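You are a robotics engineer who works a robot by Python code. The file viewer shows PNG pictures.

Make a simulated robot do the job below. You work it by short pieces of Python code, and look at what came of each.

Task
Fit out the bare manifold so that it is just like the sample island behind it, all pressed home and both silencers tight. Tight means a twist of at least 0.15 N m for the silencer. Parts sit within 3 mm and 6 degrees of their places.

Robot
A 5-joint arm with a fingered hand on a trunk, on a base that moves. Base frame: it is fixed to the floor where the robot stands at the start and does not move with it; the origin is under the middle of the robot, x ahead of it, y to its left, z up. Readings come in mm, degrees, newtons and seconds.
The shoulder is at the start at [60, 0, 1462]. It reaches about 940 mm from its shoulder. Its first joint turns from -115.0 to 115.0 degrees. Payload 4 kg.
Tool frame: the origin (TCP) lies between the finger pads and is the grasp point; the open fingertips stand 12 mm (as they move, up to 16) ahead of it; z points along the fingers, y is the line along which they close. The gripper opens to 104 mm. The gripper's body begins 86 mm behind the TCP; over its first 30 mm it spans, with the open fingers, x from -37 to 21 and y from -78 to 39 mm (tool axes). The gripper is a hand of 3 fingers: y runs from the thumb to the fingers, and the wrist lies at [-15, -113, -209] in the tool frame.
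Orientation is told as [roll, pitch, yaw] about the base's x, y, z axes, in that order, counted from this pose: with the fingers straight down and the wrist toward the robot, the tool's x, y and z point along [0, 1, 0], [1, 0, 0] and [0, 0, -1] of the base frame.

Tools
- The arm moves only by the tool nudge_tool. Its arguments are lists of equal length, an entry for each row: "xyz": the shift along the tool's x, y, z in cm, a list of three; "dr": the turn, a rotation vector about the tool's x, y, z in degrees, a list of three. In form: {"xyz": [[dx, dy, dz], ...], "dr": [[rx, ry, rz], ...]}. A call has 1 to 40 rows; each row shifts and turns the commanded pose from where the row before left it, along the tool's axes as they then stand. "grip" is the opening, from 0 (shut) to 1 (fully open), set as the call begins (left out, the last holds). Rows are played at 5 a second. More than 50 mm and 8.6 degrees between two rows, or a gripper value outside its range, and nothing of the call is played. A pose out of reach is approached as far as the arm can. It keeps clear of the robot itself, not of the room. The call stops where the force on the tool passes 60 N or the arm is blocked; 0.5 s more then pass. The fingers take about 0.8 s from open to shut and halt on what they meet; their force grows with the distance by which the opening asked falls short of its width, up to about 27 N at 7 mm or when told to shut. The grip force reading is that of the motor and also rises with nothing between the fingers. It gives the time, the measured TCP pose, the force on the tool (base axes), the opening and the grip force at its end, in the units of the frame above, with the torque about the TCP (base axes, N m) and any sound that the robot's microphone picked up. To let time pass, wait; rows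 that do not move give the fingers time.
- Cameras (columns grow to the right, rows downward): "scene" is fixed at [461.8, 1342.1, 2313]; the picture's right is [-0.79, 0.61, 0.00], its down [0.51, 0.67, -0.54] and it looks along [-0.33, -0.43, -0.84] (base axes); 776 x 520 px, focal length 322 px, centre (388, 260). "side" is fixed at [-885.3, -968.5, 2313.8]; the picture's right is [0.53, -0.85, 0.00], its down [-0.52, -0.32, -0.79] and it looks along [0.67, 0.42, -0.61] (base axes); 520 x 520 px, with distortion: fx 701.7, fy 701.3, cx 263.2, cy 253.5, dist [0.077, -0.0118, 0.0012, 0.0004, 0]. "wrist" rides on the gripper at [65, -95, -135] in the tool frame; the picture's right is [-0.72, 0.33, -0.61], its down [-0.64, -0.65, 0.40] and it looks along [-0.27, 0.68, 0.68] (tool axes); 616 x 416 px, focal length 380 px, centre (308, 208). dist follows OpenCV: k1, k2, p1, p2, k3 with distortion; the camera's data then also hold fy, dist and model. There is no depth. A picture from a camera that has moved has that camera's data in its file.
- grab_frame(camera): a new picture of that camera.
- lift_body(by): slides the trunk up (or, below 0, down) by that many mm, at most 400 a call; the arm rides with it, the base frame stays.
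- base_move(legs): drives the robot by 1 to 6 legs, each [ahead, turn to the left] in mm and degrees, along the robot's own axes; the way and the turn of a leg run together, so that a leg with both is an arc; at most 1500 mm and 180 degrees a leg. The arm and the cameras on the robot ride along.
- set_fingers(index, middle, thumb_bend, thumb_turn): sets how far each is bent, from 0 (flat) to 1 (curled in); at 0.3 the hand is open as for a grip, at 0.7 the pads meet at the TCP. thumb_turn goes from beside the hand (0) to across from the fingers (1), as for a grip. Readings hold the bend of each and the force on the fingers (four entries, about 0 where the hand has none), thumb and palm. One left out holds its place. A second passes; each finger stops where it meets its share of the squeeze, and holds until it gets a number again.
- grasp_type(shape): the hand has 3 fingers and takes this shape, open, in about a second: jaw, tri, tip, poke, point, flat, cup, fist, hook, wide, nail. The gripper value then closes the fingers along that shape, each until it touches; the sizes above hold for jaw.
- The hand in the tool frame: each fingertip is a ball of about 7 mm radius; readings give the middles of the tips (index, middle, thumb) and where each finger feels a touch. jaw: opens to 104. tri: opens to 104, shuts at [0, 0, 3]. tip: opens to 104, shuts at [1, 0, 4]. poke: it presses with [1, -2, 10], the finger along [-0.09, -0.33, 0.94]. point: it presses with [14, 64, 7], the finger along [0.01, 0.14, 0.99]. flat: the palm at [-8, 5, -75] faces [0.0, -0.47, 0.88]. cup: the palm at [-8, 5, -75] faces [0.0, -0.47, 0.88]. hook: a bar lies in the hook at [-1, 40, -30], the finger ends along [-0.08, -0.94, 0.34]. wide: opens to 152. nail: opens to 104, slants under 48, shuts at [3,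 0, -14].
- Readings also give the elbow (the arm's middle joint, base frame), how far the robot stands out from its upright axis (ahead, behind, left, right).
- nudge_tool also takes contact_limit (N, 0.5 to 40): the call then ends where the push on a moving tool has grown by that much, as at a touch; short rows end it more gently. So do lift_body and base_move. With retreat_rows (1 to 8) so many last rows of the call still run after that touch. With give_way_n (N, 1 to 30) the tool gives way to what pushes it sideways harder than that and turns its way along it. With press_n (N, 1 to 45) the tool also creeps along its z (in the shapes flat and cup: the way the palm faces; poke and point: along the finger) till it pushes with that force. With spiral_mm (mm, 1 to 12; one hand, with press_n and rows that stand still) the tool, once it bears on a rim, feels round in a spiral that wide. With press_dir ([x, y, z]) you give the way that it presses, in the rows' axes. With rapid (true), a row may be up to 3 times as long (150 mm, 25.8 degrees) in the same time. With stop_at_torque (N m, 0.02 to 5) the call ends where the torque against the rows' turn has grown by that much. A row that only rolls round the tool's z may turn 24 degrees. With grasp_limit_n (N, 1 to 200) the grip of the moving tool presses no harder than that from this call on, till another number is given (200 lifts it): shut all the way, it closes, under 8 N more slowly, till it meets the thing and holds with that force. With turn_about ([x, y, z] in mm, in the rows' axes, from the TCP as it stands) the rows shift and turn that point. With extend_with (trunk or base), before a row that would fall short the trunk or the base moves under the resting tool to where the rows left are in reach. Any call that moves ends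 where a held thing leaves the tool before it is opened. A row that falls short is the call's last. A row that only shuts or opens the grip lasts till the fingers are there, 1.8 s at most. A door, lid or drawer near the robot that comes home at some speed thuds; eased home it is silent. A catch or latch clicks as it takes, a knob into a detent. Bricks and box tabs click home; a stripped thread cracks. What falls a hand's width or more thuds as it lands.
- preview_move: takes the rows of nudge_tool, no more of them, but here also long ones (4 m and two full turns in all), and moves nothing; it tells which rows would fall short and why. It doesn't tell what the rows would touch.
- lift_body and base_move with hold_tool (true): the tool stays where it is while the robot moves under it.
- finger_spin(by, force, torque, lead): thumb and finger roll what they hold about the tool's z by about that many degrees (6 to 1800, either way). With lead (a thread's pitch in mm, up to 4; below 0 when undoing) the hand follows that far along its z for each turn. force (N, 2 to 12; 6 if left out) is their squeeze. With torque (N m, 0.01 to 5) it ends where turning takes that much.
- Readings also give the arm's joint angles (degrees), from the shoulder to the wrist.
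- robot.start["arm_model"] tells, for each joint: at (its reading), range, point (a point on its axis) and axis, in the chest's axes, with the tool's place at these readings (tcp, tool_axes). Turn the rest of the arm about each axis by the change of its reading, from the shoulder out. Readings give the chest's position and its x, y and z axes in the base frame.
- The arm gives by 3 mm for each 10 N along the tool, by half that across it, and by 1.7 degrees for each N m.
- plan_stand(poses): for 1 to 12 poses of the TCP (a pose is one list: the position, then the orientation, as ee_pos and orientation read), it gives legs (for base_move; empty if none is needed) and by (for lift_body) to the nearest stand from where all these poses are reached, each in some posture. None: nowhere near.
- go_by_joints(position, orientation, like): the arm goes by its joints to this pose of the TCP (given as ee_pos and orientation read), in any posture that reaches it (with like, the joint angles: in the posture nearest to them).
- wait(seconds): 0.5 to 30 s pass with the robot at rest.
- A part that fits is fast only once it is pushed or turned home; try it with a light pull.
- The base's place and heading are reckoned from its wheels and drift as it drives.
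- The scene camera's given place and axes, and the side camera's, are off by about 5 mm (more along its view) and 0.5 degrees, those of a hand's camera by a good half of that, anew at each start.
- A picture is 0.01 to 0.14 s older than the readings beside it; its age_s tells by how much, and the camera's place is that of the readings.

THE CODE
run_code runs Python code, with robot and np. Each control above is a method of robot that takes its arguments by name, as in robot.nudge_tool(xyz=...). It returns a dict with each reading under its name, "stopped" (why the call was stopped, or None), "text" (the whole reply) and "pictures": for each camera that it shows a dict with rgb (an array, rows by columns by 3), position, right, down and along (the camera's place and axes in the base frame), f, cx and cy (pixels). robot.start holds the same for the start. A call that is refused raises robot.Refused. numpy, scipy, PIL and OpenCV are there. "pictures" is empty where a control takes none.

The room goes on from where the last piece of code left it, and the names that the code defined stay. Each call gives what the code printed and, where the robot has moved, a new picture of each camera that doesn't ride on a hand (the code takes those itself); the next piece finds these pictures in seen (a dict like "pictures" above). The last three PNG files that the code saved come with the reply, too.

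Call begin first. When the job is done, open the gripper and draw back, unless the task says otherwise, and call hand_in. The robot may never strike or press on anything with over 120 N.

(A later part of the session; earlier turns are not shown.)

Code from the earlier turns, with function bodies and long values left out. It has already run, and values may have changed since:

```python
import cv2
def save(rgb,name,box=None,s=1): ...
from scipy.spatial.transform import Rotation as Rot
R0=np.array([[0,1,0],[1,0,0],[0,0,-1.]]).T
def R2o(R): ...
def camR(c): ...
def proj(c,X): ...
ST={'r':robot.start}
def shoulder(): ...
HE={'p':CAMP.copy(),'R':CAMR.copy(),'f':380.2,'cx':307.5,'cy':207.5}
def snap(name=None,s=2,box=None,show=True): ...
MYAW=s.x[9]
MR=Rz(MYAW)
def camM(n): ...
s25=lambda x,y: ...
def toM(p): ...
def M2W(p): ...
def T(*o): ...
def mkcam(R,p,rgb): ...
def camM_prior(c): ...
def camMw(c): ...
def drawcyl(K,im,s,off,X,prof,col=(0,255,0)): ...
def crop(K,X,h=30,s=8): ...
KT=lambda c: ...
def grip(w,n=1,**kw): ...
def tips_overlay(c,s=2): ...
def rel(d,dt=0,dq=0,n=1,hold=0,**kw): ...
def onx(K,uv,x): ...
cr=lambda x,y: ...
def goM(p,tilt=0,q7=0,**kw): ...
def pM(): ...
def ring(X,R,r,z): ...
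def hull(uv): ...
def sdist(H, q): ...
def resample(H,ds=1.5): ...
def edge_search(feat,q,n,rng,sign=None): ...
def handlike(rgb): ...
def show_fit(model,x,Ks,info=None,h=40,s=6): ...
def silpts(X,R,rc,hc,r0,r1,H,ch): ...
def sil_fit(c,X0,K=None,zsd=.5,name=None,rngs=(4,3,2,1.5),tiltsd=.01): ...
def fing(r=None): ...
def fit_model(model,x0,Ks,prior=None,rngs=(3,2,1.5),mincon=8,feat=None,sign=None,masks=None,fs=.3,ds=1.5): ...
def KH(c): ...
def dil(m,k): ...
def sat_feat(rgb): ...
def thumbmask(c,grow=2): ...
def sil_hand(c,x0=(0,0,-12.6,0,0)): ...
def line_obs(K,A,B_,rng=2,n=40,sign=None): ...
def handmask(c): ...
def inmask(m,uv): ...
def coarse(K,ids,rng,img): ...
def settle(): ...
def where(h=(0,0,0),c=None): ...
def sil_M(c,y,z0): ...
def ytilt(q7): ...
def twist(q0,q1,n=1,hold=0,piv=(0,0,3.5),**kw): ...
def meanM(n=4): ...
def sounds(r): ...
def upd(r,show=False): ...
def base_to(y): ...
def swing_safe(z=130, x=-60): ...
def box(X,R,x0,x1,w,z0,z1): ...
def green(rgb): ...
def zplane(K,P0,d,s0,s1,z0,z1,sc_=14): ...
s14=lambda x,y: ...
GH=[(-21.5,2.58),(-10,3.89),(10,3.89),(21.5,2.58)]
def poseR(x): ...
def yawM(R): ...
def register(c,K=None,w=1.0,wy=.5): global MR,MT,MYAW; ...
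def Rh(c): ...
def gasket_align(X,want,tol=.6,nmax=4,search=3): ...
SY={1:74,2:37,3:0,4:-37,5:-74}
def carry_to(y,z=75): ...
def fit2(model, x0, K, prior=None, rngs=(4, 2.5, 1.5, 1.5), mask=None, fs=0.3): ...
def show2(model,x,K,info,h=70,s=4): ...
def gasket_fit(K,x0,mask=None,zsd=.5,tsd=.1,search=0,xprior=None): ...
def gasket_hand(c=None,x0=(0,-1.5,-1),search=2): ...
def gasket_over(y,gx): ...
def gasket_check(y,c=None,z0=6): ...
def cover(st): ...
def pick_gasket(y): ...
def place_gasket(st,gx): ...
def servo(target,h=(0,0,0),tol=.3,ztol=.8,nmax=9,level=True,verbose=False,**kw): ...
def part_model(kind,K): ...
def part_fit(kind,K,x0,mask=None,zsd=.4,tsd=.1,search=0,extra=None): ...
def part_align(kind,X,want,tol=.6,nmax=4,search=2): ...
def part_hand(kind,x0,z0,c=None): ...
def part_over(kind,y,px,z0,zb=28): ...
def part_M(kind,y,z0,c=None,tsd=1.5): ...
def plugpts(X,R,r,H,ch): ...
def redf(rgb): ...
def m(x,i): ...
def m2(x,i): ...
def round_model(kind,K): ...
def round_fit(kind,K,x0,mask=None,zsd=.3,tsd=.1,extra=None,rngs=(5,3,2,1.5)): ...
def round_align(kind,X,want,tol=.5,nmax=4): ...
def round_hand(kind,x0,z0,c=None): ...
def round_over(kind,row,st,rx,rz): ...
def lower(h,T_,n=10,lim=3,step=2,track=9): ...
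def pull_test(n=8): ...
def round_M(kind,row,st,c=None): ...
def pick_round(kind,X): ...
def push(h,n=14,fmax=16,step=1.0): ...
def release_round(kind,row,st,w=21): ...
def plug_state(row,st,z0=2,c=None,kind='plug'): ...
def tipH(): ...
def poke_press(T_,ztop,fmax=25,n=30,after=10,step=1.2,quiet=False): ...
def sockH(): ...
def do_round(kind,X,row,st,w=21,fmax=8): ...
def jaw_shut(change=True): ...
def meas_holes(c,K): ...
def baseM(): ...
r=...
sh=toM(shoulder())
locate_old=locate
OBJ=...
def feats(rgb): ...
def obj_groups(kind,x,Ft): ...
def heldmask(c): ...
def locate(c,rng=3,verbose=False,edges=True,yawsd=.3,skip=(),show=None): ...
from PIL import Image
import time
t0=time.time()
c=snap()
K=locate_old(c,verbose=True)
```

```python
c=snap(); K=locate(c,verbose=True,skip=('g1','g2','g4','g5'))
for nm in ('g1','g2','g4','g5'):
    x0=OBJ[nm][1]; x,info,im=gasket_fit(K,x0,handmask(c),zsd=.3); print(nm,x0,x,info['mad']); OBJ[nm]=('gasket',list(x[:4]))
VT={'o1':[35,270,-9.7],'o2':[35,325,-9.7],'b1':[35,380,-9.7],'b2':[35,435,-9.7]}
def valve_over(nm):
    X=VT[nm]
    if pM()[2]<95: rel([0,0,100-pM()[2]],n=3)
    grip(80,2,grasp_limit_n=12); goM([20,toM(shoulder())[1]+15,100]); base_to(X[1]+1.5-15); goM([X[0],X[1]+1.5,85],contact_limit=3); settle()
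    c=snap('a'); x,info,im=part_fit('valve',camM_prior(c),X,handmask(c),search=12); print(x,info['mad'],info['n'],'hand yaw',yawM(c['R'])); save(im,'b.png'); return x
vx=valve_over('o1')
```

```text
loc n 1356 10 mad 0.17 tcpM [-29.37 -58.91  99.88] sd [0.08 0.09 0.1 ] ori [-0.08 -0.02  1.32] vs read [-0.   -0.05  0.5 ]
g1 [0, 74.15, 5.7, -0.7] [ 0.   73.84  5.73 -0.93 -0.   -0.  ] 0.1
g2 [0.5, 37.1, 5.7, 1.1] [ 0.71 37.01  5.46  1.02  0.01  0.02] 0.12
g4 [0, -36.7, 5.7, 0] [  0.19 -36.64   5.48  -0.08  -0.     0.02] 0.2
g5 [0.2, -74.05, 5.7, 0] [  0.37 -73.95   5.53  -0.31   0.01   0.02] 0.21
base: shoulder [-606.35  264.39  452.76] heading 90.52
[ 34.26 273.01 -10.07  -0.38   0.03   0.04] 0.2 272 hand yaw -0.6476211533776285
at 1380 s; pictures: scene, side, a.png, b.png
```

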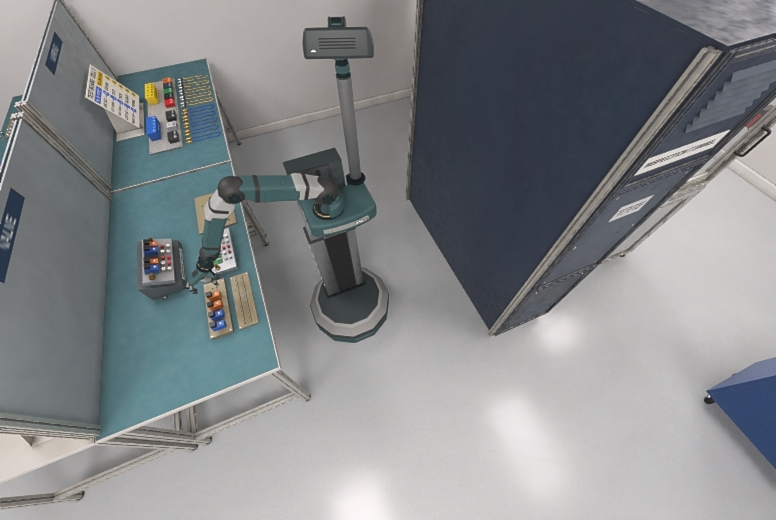

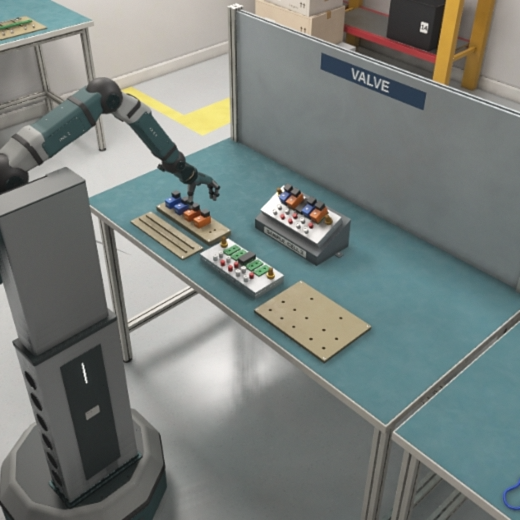

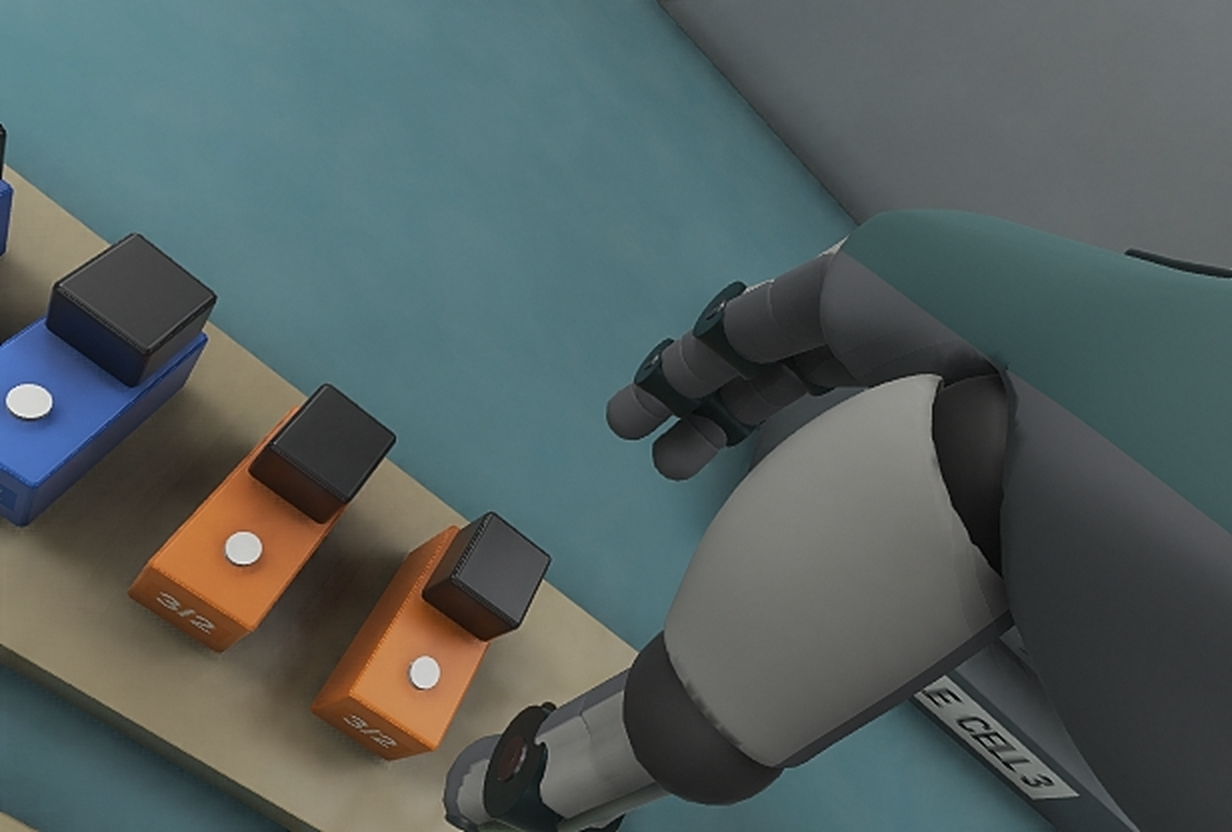

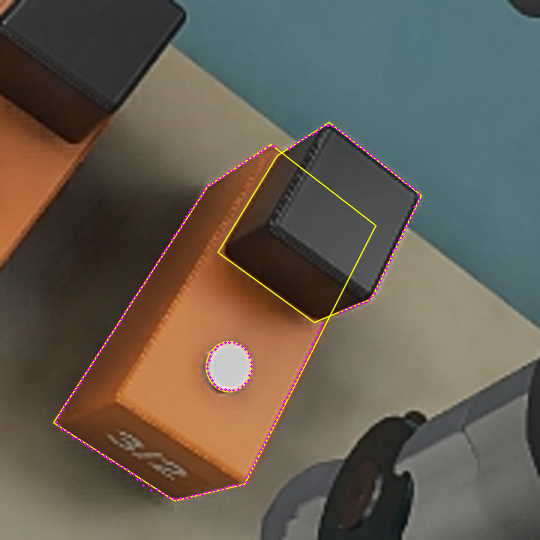

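```python
def valve_down(vx):
    X=np.r_[vx[:2],-9.8,vx[3]]
    X,im=part_align('valve',X,[0,-1.5,-66],tol=1,nmax=3); grip(74,2)
    X,im=part_align('valve',X,[0,-1.5,-26.5],tol=.6,nmax=5)
    return X,im
X,im=valve_down(vx); fing(); c=snap('a'); save(im,'b.png')
```

```text
align [ -0.66   3.76 -30.09] dyaw 0.26 272 0.11 z -10.1
  align [ 0.37 -0.27 -0.74] dyaw 0.21 271 0.18 z -10.05
  align [ -0.29  -0.27 -40.04] dyaw 0.28 270 0.11 z -9.96
  align [ 0.24 -0.65  0.86] dyaw 0.33 196 0.2 z -10.14
  align [ 0.29 -0.66  0.54] dyaw 0.32 197 0.2 z -10.25
  align [ 0.37  0.41 -0.52] dyaw 0.41 197 0.19 z -10.16
  align [-0.25 -0.16 -0.07] dyaw 0.36 199 0.19 z -9.88
  zM 16.7 F [0.4, 0.0, 1.1] ff [0.0, 0.1, 0.0, 0.0, 0.1, 0.0] tips [[6.0, 44.5, 3.5], [-11.3, 44.0, 4.0], [0.1, -45.1, 2.9]] touch None w 74.5 gf 0.0
at 1387 s; pictures: scene, side, a.png, b.png
```

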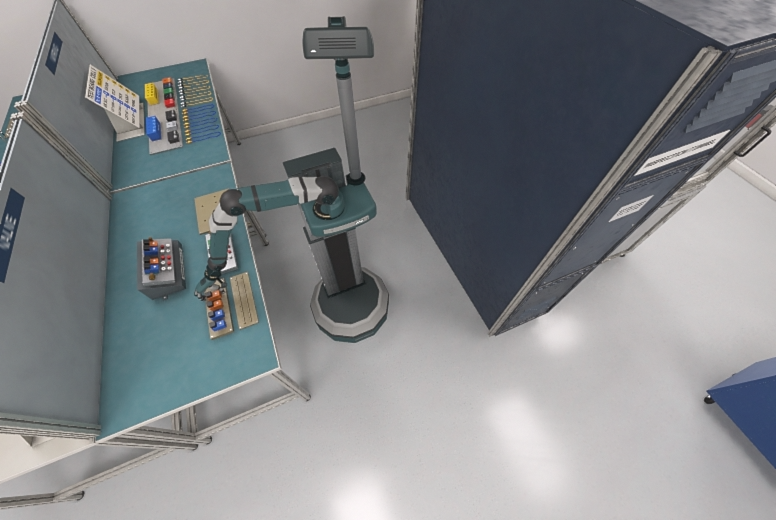

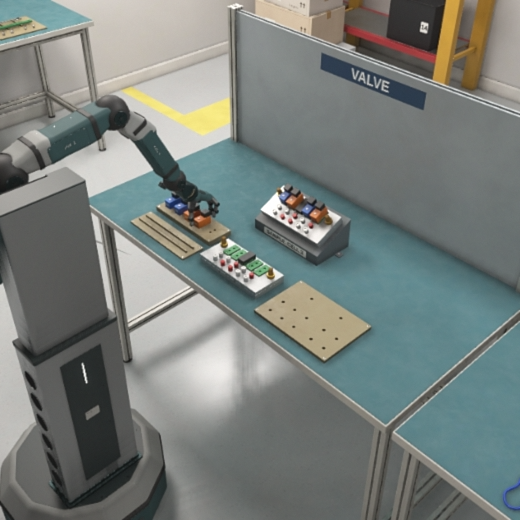

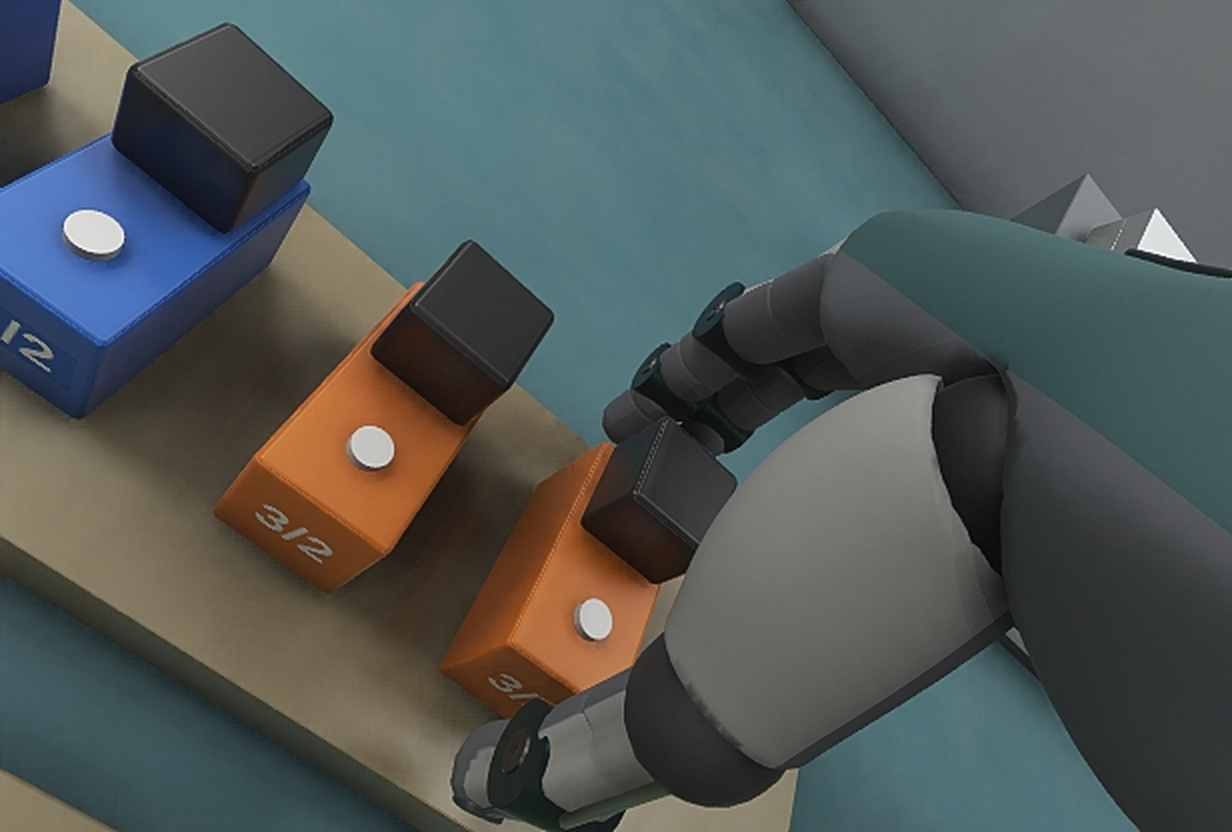

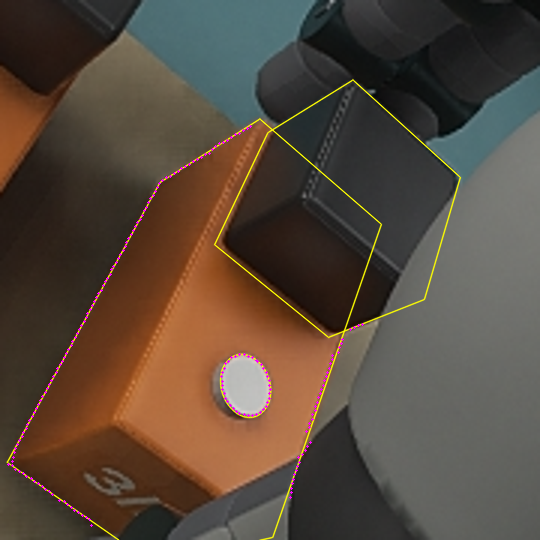

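```python
def valve_lift():
    grip(0,4,grasp_limit_n=12); fing(); assert 48<ST['r']['gripper_width']<60
    px,im0=part_hand('valve',[0,-1.5,0,0],-26.5)
    r=rel([0,0,20],n=10,contact_limit=8); settle(); fing()
    if r['stopped']: return px,im0
    rel([0,0,20],n=4,hold=1); fing()
    px,im1=part_hand('valve',px,-26.5); ST['inhand']=px
    return px,np.hstack([im0,im1])
px,im=valve_lift(); save(im,'b.png'); c=snap('a')
```

```text
zM 16.7 F [0.7, -0.3, 0.7] ff [7.9, 4.2, 0.0, 0.0, 11.6, 0.0] tips [[6.2, 31.7, 4.4], [-11.1, 32.0, 3.9], [0.4, -34.7, 2.9]] touch [[6.7, 25.3, 4.0], [-10.9, 26.9, 4.4], [0.3, -29.3, 3.3]] w 49.5 gf 11.8
  in hand [ -1.08  -2.   -26.65  -0.16  -0.07   0.43] 221 0.11 [0.13 0.07 0.16 0.12 0.13 0.18]
  zM 35.8 F [0.6, 0.6, -1.3] ff [7.9, 4.4, 0.0, 0.0, 12.2, 0.0] tips [[6.2, 31.7, 4.4], [-11.1, 32.0, 3.9], [-0.9, -35.2, 2.9]] touch [[5.9, 25.6, 4.1], [-10.9, 27.7, 4.1], [-1.4, -30.1, 2.7]] w 49.3 gf 11.9
  zM 55.7 F [-0.3, -0.1, -0.5] ff [7.9, 4.2, 0.1, 0.0, 12.0, 0.0] tips [[6.2, 31.7, 4.4], [-11.2, 30.4, 3.9], [0.2, -36.1, 3.2]] touch [[5.7, 26.9, 3.2], [-10.6, 25.7, 4.4], [0.1, -30.1, 2.7]] w 49.3 gf 12.2
  in hand [ -1.27  -2.19 -26.48   0.75   0.08   0.04] 222 0.19 [0.14 0.07 0.15 0.12 0.13 0.19]
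at 1393 s; pictures: scene, side, b.png, a.png
```

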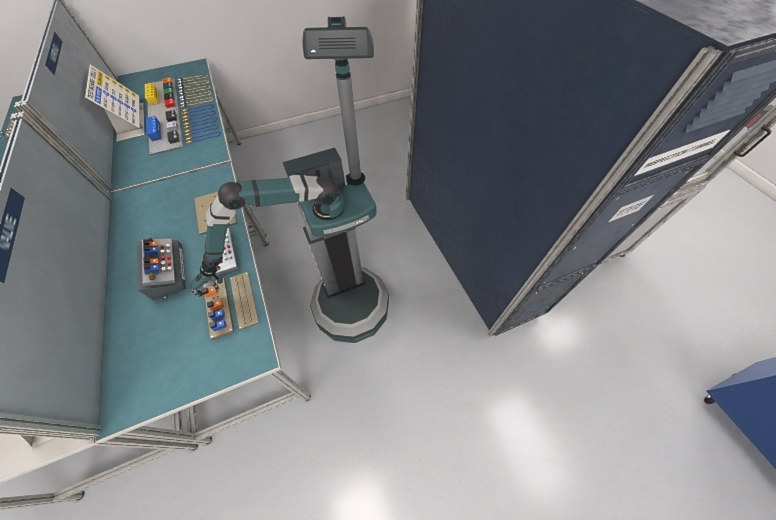

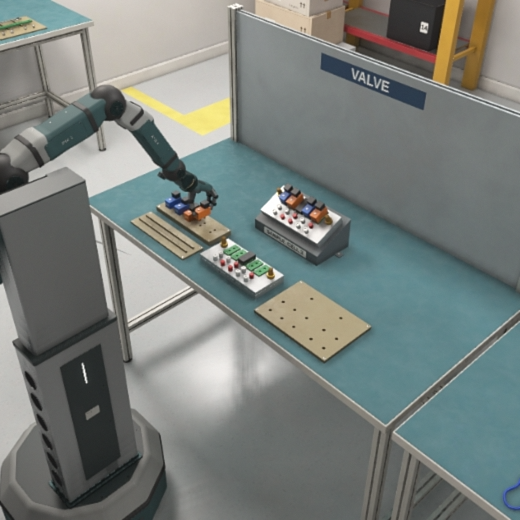

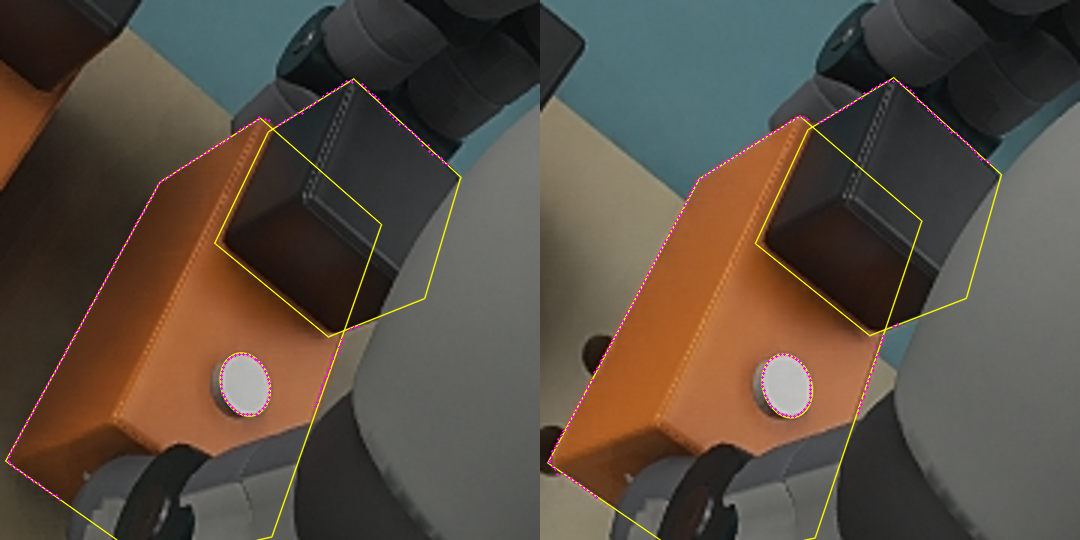

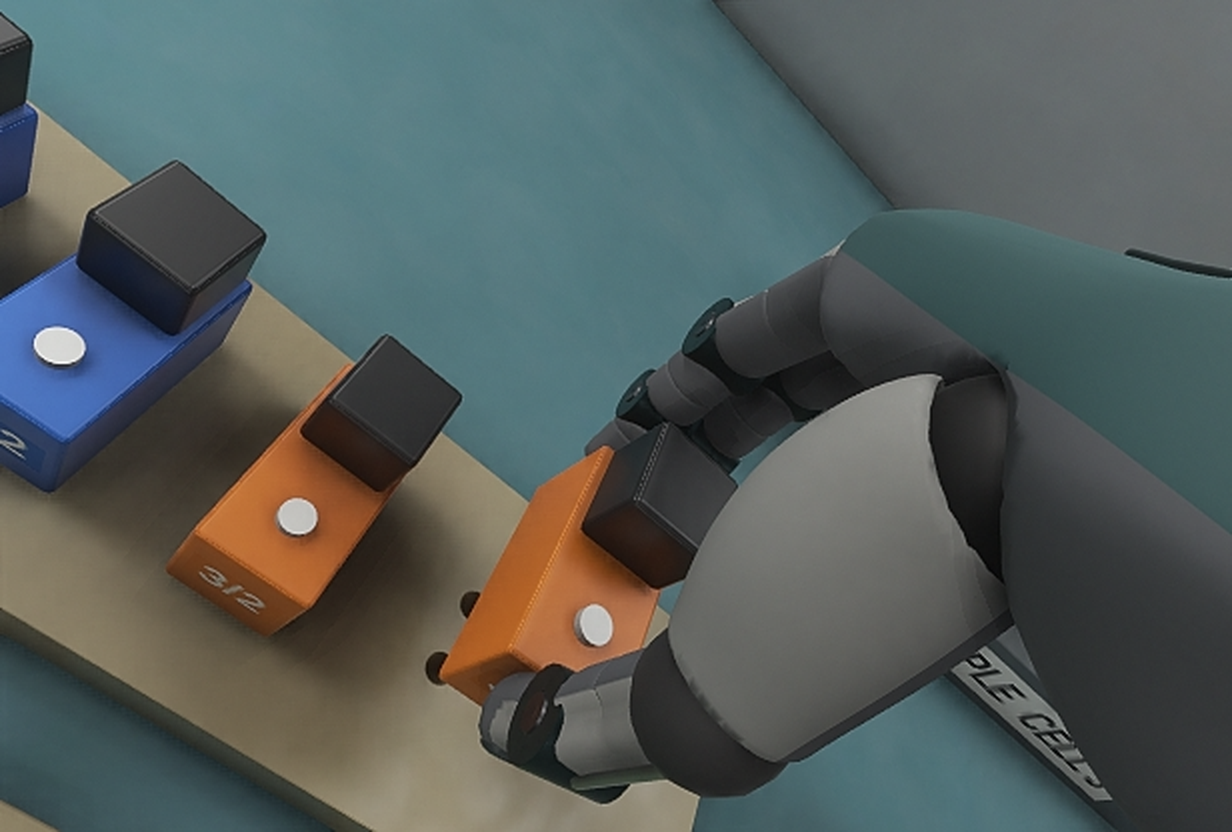

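```python
def valve_carry(st,px):
    y=SY[st]-px[1]
    rel([0,0,112-pM()[2]],n=5); goM([0,toM(shoulder())[1]+15,112],step=15); base_to(y-15)
    c=snap(); K=locate(c,rng=15,verbose=True,yawsd=.8); register(c,K,wy=.8)
    if abs(toM(shoulder())[1]-(y-15))>5:
        base_to(y-15); c=snap(); K=locate(c,rng=9,verbose=True,yawsd=.8); register(c,K,wy=.8)
    goM([-px[0],y,100],step=10); goM([-px[0],y,72],step=10,contact_limit=3); settle(); fing()
    c=snap(); K=locate(c,verbose=True,show='a'); register(c,K,w=.5,wy=.3)
valve_carry(5,px)
px,im=part_over('valve',SY[5],px,-26.5,zb=28); ST['inhand']=px; save(im,'b.png')
c=snap(); K=locate(c,verbose=True,show='a')
```

```text
base: shoulder [-601.78  -92.4   452.83] heading 90.31
loc n 1412 9 mad 0.21 tcpM [  3.17 -76.59 112.01] sd [0.11 0.12 0.13] ori [ 0.24  0.11 -0.06] vs read [ 0.26 -2.37  0.27]
reg [617.52 -14.89 889.96] -17.93
base: shoulder [-602.04  -86.83  453.91] heading 90.58
loc n 1427 9 mad 0.22 tcpM [  3.13 -70.99 112.08] sd [0.12 0.12 0.13] ori [ 0.23  0.11 -0.06] vs read [-0.39 -0.44 -0.04]
reg [617.05 -15.2  889.96] -17.96
  zM 73.0 F [-0.1, 0.4, -0.8] ff [7.7, 4.5, 0.0, 0.0, 12.1, 0.0] tips [[6.2, 31.7, 4.4], [-11.2, 30.4, 3.9], [-0.5, -35.1, 3.0]] touch [[5.5, 25.7, 3.9], [-11.3, 25.5, 3.5], [-0.1, -29.9, 3.1]] w 49.0 gf 11.9
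loc n 1580 10 mad 0.23 tcpM [  0.46 -72.34  73.58] sd [0.06 0.06 0.1 ] ori [ 0.01  0.08 -0.18] vs read [ 0.09  0.56 -0.17]
reg [617.17 -14.94 889.92] -17.94
  in hand [ -1.47  -1.74 -26.47   0.3    0.64   0.07] 222 0.19 [0.13 0.07 0.16 0.12 0.13 0.19]
  part rot [0.65 0.15 0.12]
  in hand [ -1.61  -1.69 -26.37   0.28   0.62   0.17] 222 0.11 [0.15 0.07 0.16 0.12 0.13 0.2 ]
  servo did not settle
  servo end 8 err [ 0.65  0.28 -0.27] ori [-0.1  -0.34 -0.12] n 1634 10
  part rot [ 0.51 -0.17  0.17]
loc n 1620 10 mad 0.27 tcpM [  0.77 -72.66  54.65] sd [0.04 0.04 0.09] ori [-0.1  -0.34 -0.12] vs read [-0.34  0.63  0.1 ]
at 1409 s; pictures: scene, side, b.png, a.png
```

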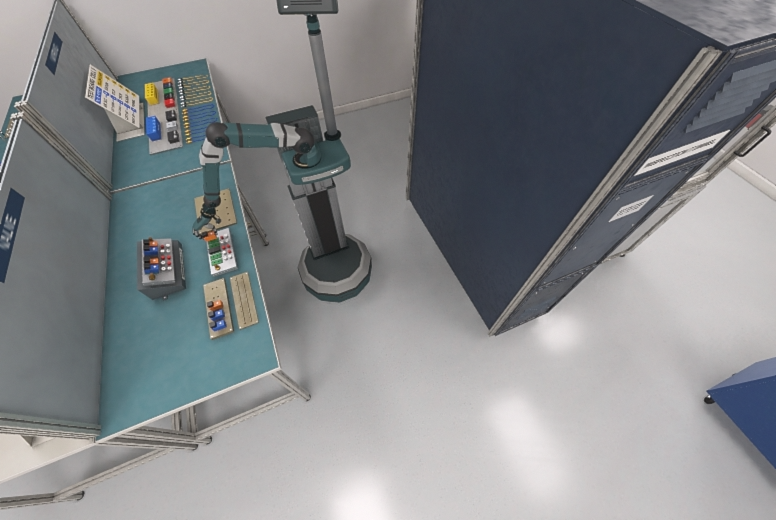

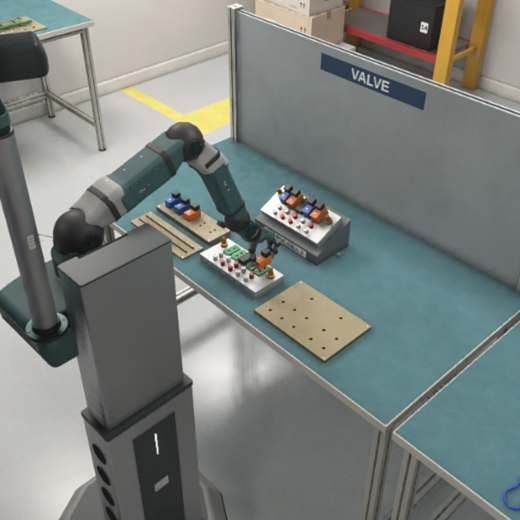

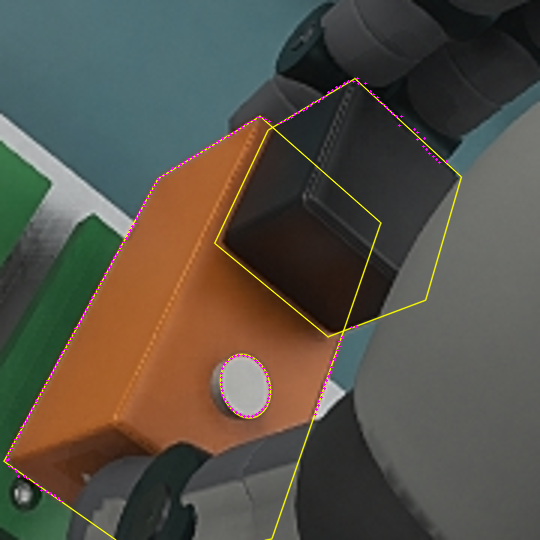

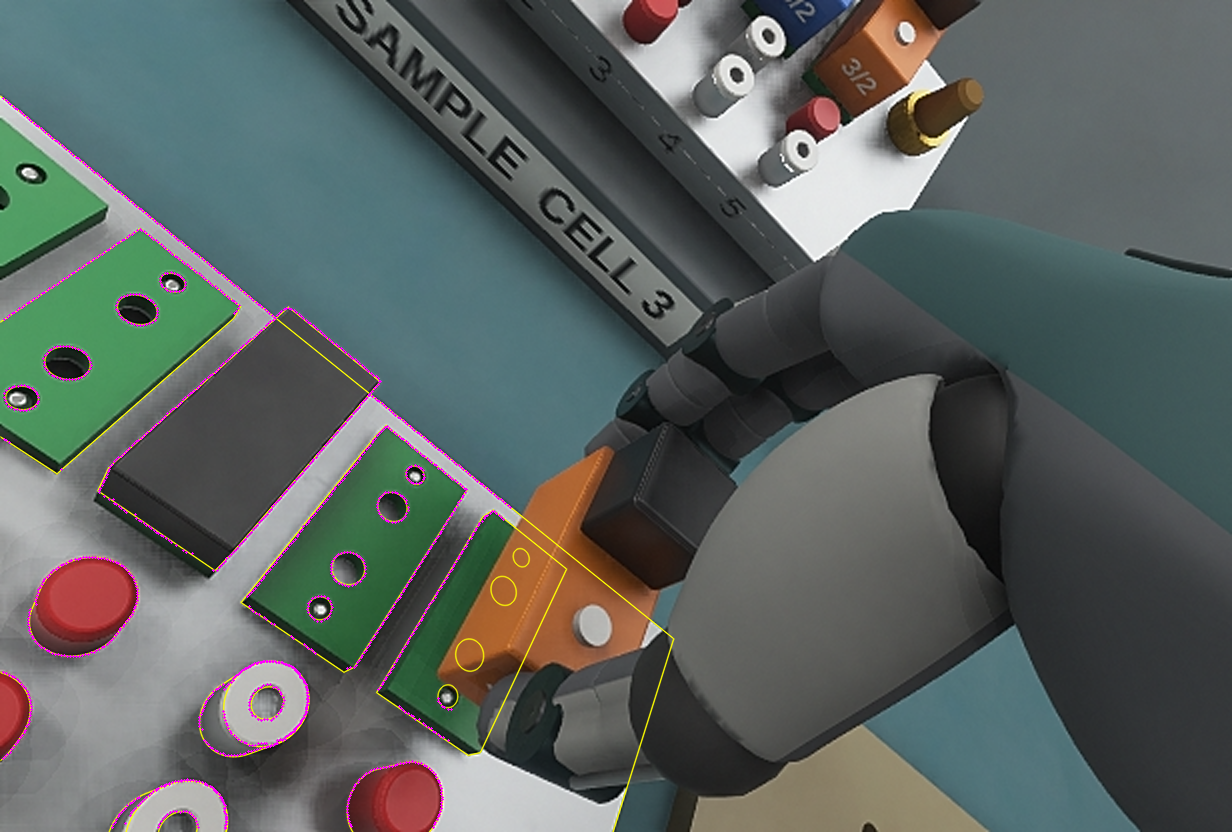

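```python
def valve_lower(st,px,nmax=14,lim=3):
    T_=np.array([0,SY[st]]); h=px[:3]+poseR(px)@[0,0,-12]; heard=False
    p=where(h)
    for i in range(nmax):
        e=np.zeros(3)
        if p[2]>-1: e[:2]=(T_-p[:2])*.6
        r=rel(e+[0,0,-2 if p[2]>-3 else -1],n=2,contact_limit=lim); r2=settle(); p=where(h); heard|=('heard' in r or 'heard' in r2)
        F=np.array(ST['r']['mean force'])
        if r['stopped'] or F[2]>lim or heard or np.hypot(*F[:2])>5: break
    print('  base z',p[2]+12,'heard',heard); return p,heard,h
p,heard,h=valve_lower(5,px); c=snap('a'); px2,im=part_hand('valve',px,-26.5,c)
```

```text
at [ -0.65 -74.28  16.27] F [-0.47  0.16  0.2 ] M [0.01, 0.0, -0.03] ff [7.7, 4.5, 0.0, 0.1, 12.2, 0.0] w 49.0 n 1619 
  at [ -0.02 -73.37  14.58] F [-0.09  0.29 -1.4 ] M [0.0, 0.03, -0.01] ff [7.7, 4.5, 0.1, 0.0, 12.0, 0.0] w 49.0 n 1613 
  at [  0.03 -74.4   12.21] F [ 0.04  0.54 -1.9 ] M [0.01, -0.02, 0.0] ff [7.5, 4.7, 0.0, 0.0, 12.4, 0.0] w 49.4 n 1607 
  at [ -0.62 -74.06   9.9 ] F [-0.44  0.07 -1.3 ] M [-0.02, -0.01, 0.01] ff [7.6, 4.9, 0.1, 0.2, 12.5, 0.0] w 49.4 n 1652 
  at [ -0.29 -74.08   8.26] F [-1.17  0.04 -0.7 ] M [0.0, -0.02, -0.01] ff [6.8, 5.1, 0.1, 0.0, 11.9, 0.0] w 49.0 n 1671 
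  at [  0.21 -74.12   5.92] F [-0.03  0.1  -1.  ] M [-0.01, -0.01, 0.02] ff [7.0, 4.6, 0.0, 0.0, 11.6, 0.0] w 49.0 n 1676 
  at [  0.28 -74.04   4.56] F [ 0.04  0.54 -0.8 ] M [0.01, 0.01, 0.04] ff [7.0, 4.5, 0.0, 0.1, 11.6, 0.0] w 49.0 n 1677 
  at [  0.03 -73.69   3.34] F [-0.15  0.79  2.4 ] M [0.0, 0.04, 0.0] ff [7.0, 4.7, 0.0, 0.1, 11.5, 0.0] w 49.0 n 1708 
  at [  0.17 -73.87   1.76] F [ 0.13 -0.06  2.6 ] M [-0.02, 0.02, 0.0] ff [7.0, 5.2, 0.0, 0.1, 12.2, 0.0] w 49.5 n 1703 
  base z 13.75966676331847 heard False
  in hand [ -1.76  -1.55 -25.86   0.22  -0.02   0.92] 221 0.14 [0.14 0.07 0.16 0.11 0.12 0.19]
at 1418 s; pictures: scene, side, a.png
```

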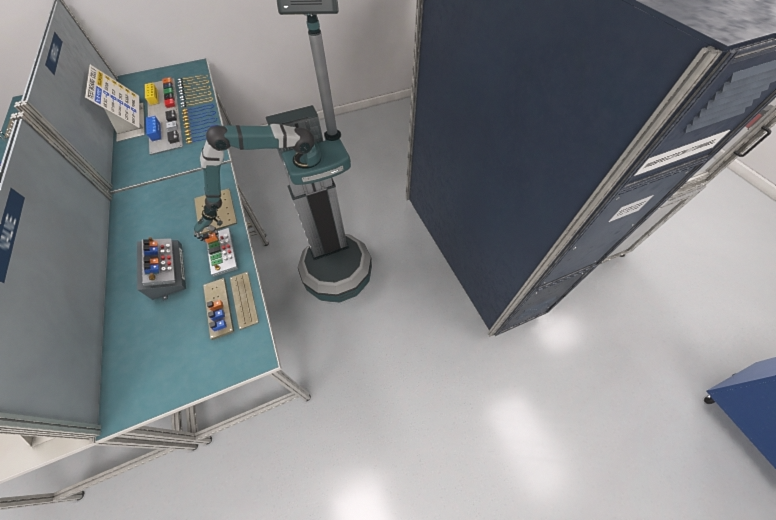

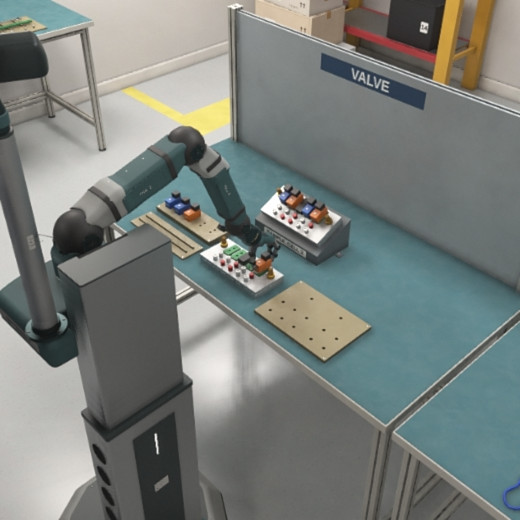

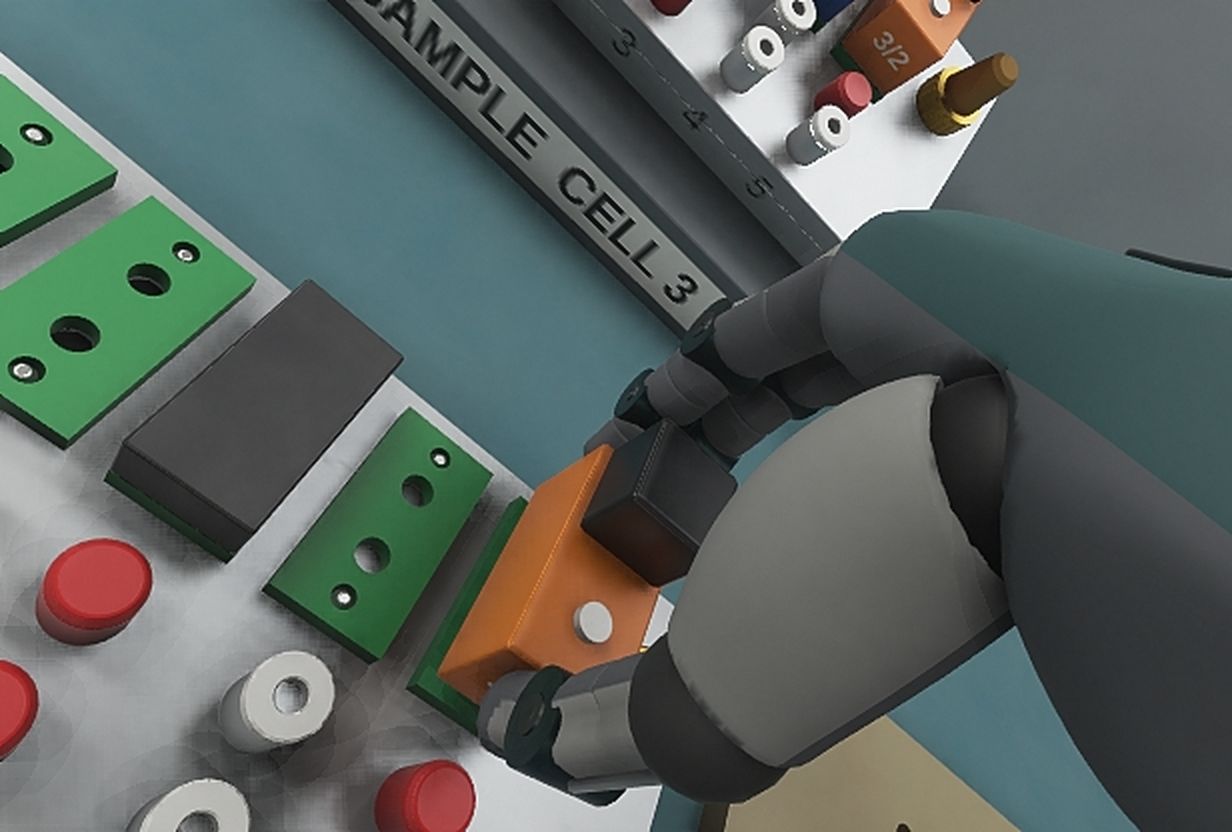

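```python
def valve_now(px):
    c=snap(); K=locate(c); x,info,im=part_fit('valve',KH(c),px,thumbmask(c),zsd=1,tsd=3)
    p=K['pt']+K['Rh']@x[:3]; e=np.degrees(Rot.from_matrix(K['Rh']@poseR(x)).as_rotvec()); r=ST['r']
    print('  valve',p,'rot',e,'inhand',x[:3],'tcp z %.1f'%K['pt'][2],'F',MR.T@np.array(r.get('mean force',r['ft_force'])),'ff',r['finger forces'][:2],r['finger forces'][4]); ST['inhand']=x
    return x,p,e,K['pt'][2]
def valve_push(px,n=20,fmax=16,after=10):
    heard=False; k=0
    for i in range(n):
        r=rel([0,0,-1.2]); r2=settle(); heard|=('heard' in r or 'heard' in r2); F=np.array(ST['r']['mean force'])
        px,p,e,zt=valve_now(px)
        if heard: k+=1
        if F[2]>fmax or (k>=2 and F[2]>after) or k>=6 or zt<29.5 or np.hypot(*F[:2])>7 or px[2]>-23.5 or np.abs(e).max()>4: break
    return px,heard
grip(0,2,grasp_limit_n=20); fing()
px,heard=valve_push(px2); print(heard); c=snap('a')
```

```text
zM 39.3 F [-0.2, 1.0, 4.1] ff [12.2, 7.4, 0.0, 0.0, 19.6, 0.1] tips [[6.3, 29.8, 4.2], [-9.6, 32.1, 3.9], [-0.1, -35.4, 2.6]] touch [[5.6, 25.9, 4.4], [-9.6, 25.7, 4.1], [-0.1, -29.5, 2.6]] w 47.6 gf 20.0
  valve [ -0.27 -74.    13.11] rot [ 0.51  0.28 -0.13] inhand [ -1.85  -1.46 -25.9 ] tcp z 39.0 F [-0.47  0.42  3.29] ff [12.4, 7.7] 20.1
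  valve [ -0.28 -74.01  12.8 ] rot [ 0.64  0.18 -0.09] inhand [ -1.88  -1.4  -25.75] tcp z 38.6 F [-0.15  0.33  5.13] ff [12.3, 7.6] 20.2
  valve [ -0.19 -74.03  12.27] rot [ 0.73  0.25 -0.07] inhand [ -1.94  -1.34 -25.6 ] tcp z 37.9 F [-0.37  0.48  6.02] ff [12.4, 7.6] 20.4
  valve [ -0.17 -74.04  11.85] rot [ 0.74  0.3  -0.11] inhand [ -1.95  -1.34 -25.52] tcp z 37.4 F [-0.69  0.45  7.75] ff [12.3, 8.2] 21.0
  valve [ -0.13 -73.89  11.72] rot [ 0.23  0.52 -0.23] inhand [ -2.23  -1.52 -25.23] tcp z 37.0 F [-0.89  0.83  8.64] ff [12.3, 8.3] 21.2
  valve [ -0.21 -73.69  11.51] rot [-0.27  0.32 -0.2 ] inhand [ -2.18  -1.7  -24.99] tcp z 36.5 F [-0.43  0.64  9.48] ff [12.4, 8.6] 21.2
  valve [ -0.19 -73.98  11.21] rot [ 0.42  0.47 -0.27] inhand [ -2.23  -1.42 -25.03] tcp z 36.3 F [-0.68  0.82  9.97] ff [12.2, 8.4] 21.3
  valve [ -0.14 -73.85  10.82] rot [ 0.13  0.53 -0.24] inhand [ -2.48  -1.54 -24.85] tcp z 35.7 F [-1.83  1.06 12.03] ff [12.0, 8.0] 21.6
  >> {'heard': 'snap'}
  valve [ -0.09 -73.88   7.77] rot [-0.15  0.69 -0.22] inhand [ -2.51  -1.73 -25.1 ] tcp z 32.9 F [-1.67  0.67  9.26] ff [12.0, 7.8] 21.4
  valve [  0.01 -73.97   6.49] rot [-0.11  0.38 -0.21] inhand [ -2.41  -1.71 -25.  ] tcp z 31.5 F [-1.22  0.93  9.44] ff [12.2, 7.9] 21.6
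  valve [  0.01 -73.97   6.44] rot [-0.01  0.19 -0.2 ] inhand [ -2.4   -1.68 -24.86] tcp z 31.3 F [-0.79  0.86 10.95] ff [11.9, 7.8] 21.8
True
at 1429 s; pictures: scene, side, a.png
```

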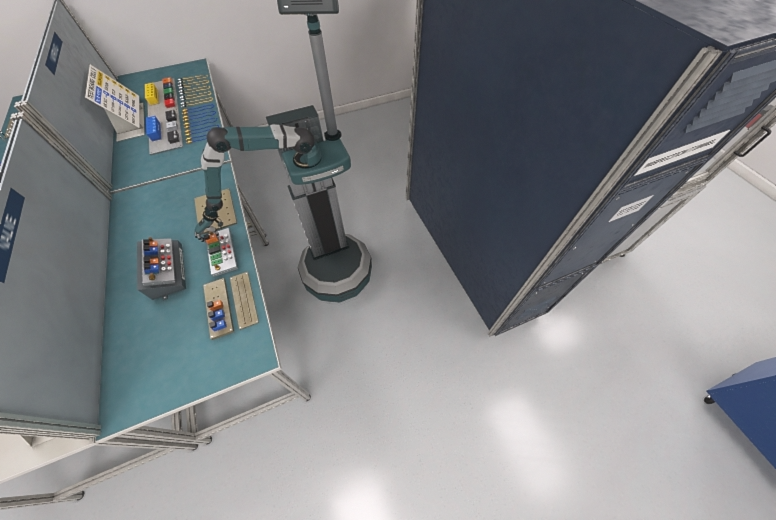

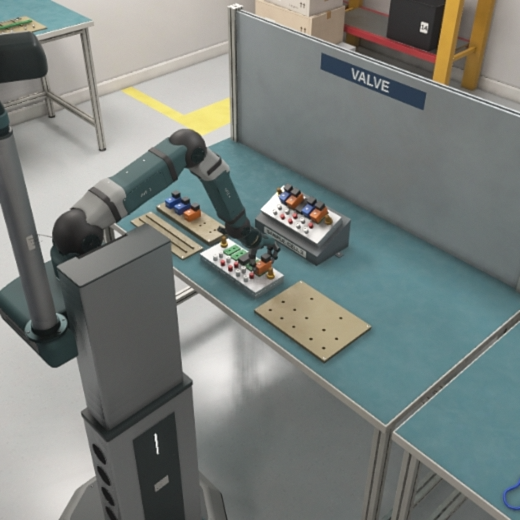

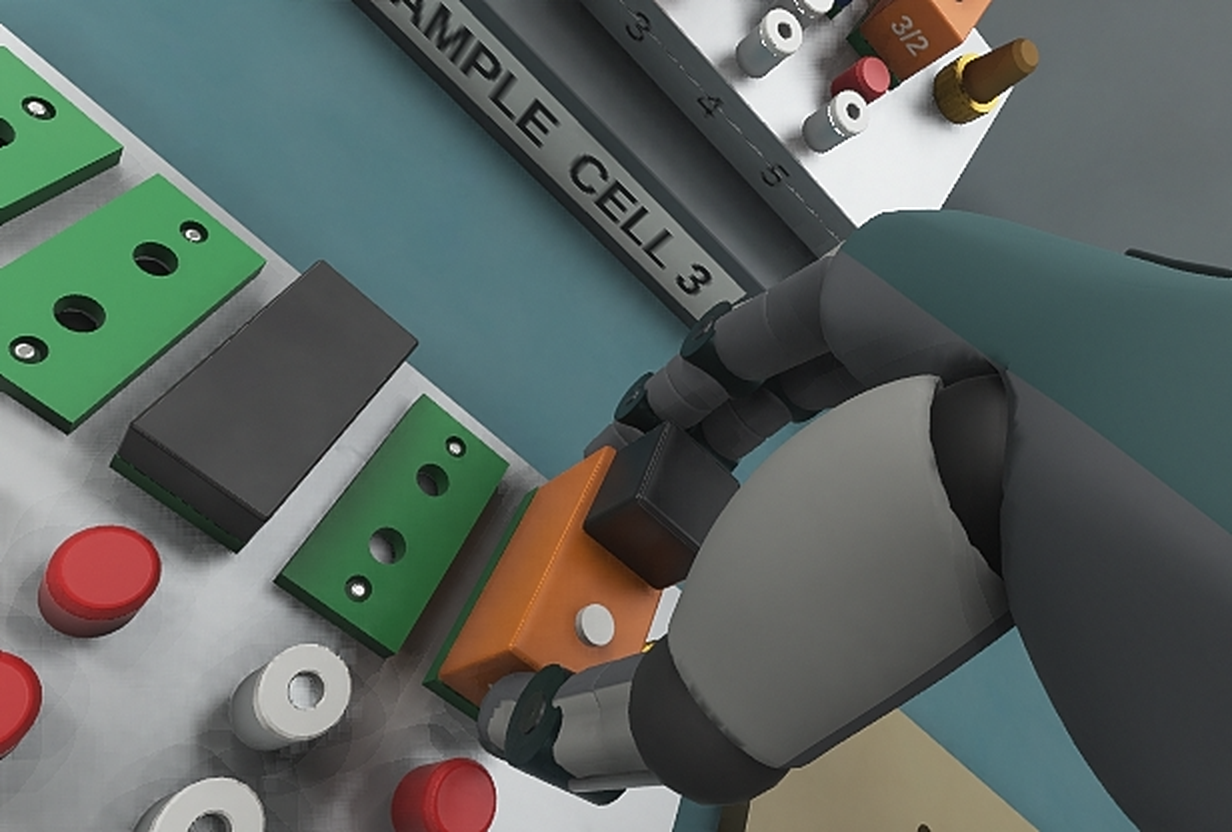

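```python
def valve_finish(st,px):
    for i in range(3):
        if ST['r']['mean force'][2]>14: break
        rel([0,0,-1.2]); settle(); px,p,e,zt=valve_now(px)
    rel([0,0,3],n=3); settle(); pull_test(10); settle(); valve_now(px)
    grip(66,3); fing(); ST['inhand']=None
    rel([0,0,30],n=6,contact_limit=4); rel([0,0,25],n=2,hold=1); grip(74,2); settle()
    OBJ.pop('g%d'%st,None); c=snap('a'); x,im=part_M('valve',SY[st],6.4,c); OBJ['v%d'%st]=('valve',[0,SY[st],6.45,0]); save(im,'b.png')
valve_finish(5,px)
```

```text
valve [ -0.02 -73.95   6.5 ] rot [-0.01  0.14 -0.19] inhand [ -2.44  -1.46 -24.51] tcp z 31.0 F [-0.77  0.35 12.64] ff [13.1, 7.2] 21.0
  valve [ -0.14 -73.94   6.62] rot [-0.03  0.19 -0.27] inhand [ -2.55  -1.48 -24.3 ] tcp z 30.9 F [-0.84  1.01 14.74] ff [13.3, 7.3] 21.2
  pull: -4.1 N after 6 steps, zM 32.7
  valve [ -0.12 -73.94   6.56] rot [ 0.08  0.21 -0.22] inhand [ -1.77  -1.38 -25.69] tcp z 32.3 F [ 1.14  0.09 -2.6 ] ff [13.5, 7.5] 19.5
  zM 32.5 F [-0.4, 0.8, -0.6] ff [0.0, 0.1, 0.0, 0.0, 0.2, 0.1] tips [[6.6, 39.7, 3.0], [-11.4, 40.3, 4.2], [-0.1, -41.7, 3.5]] touch None w 66.4 gf 0.0
  on manifold [  0.1  -73.94   6.02  -0.18   0.29   0.41] 0.11 262
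at 1444 s; pictures: scene, side, a.png, b.png
```

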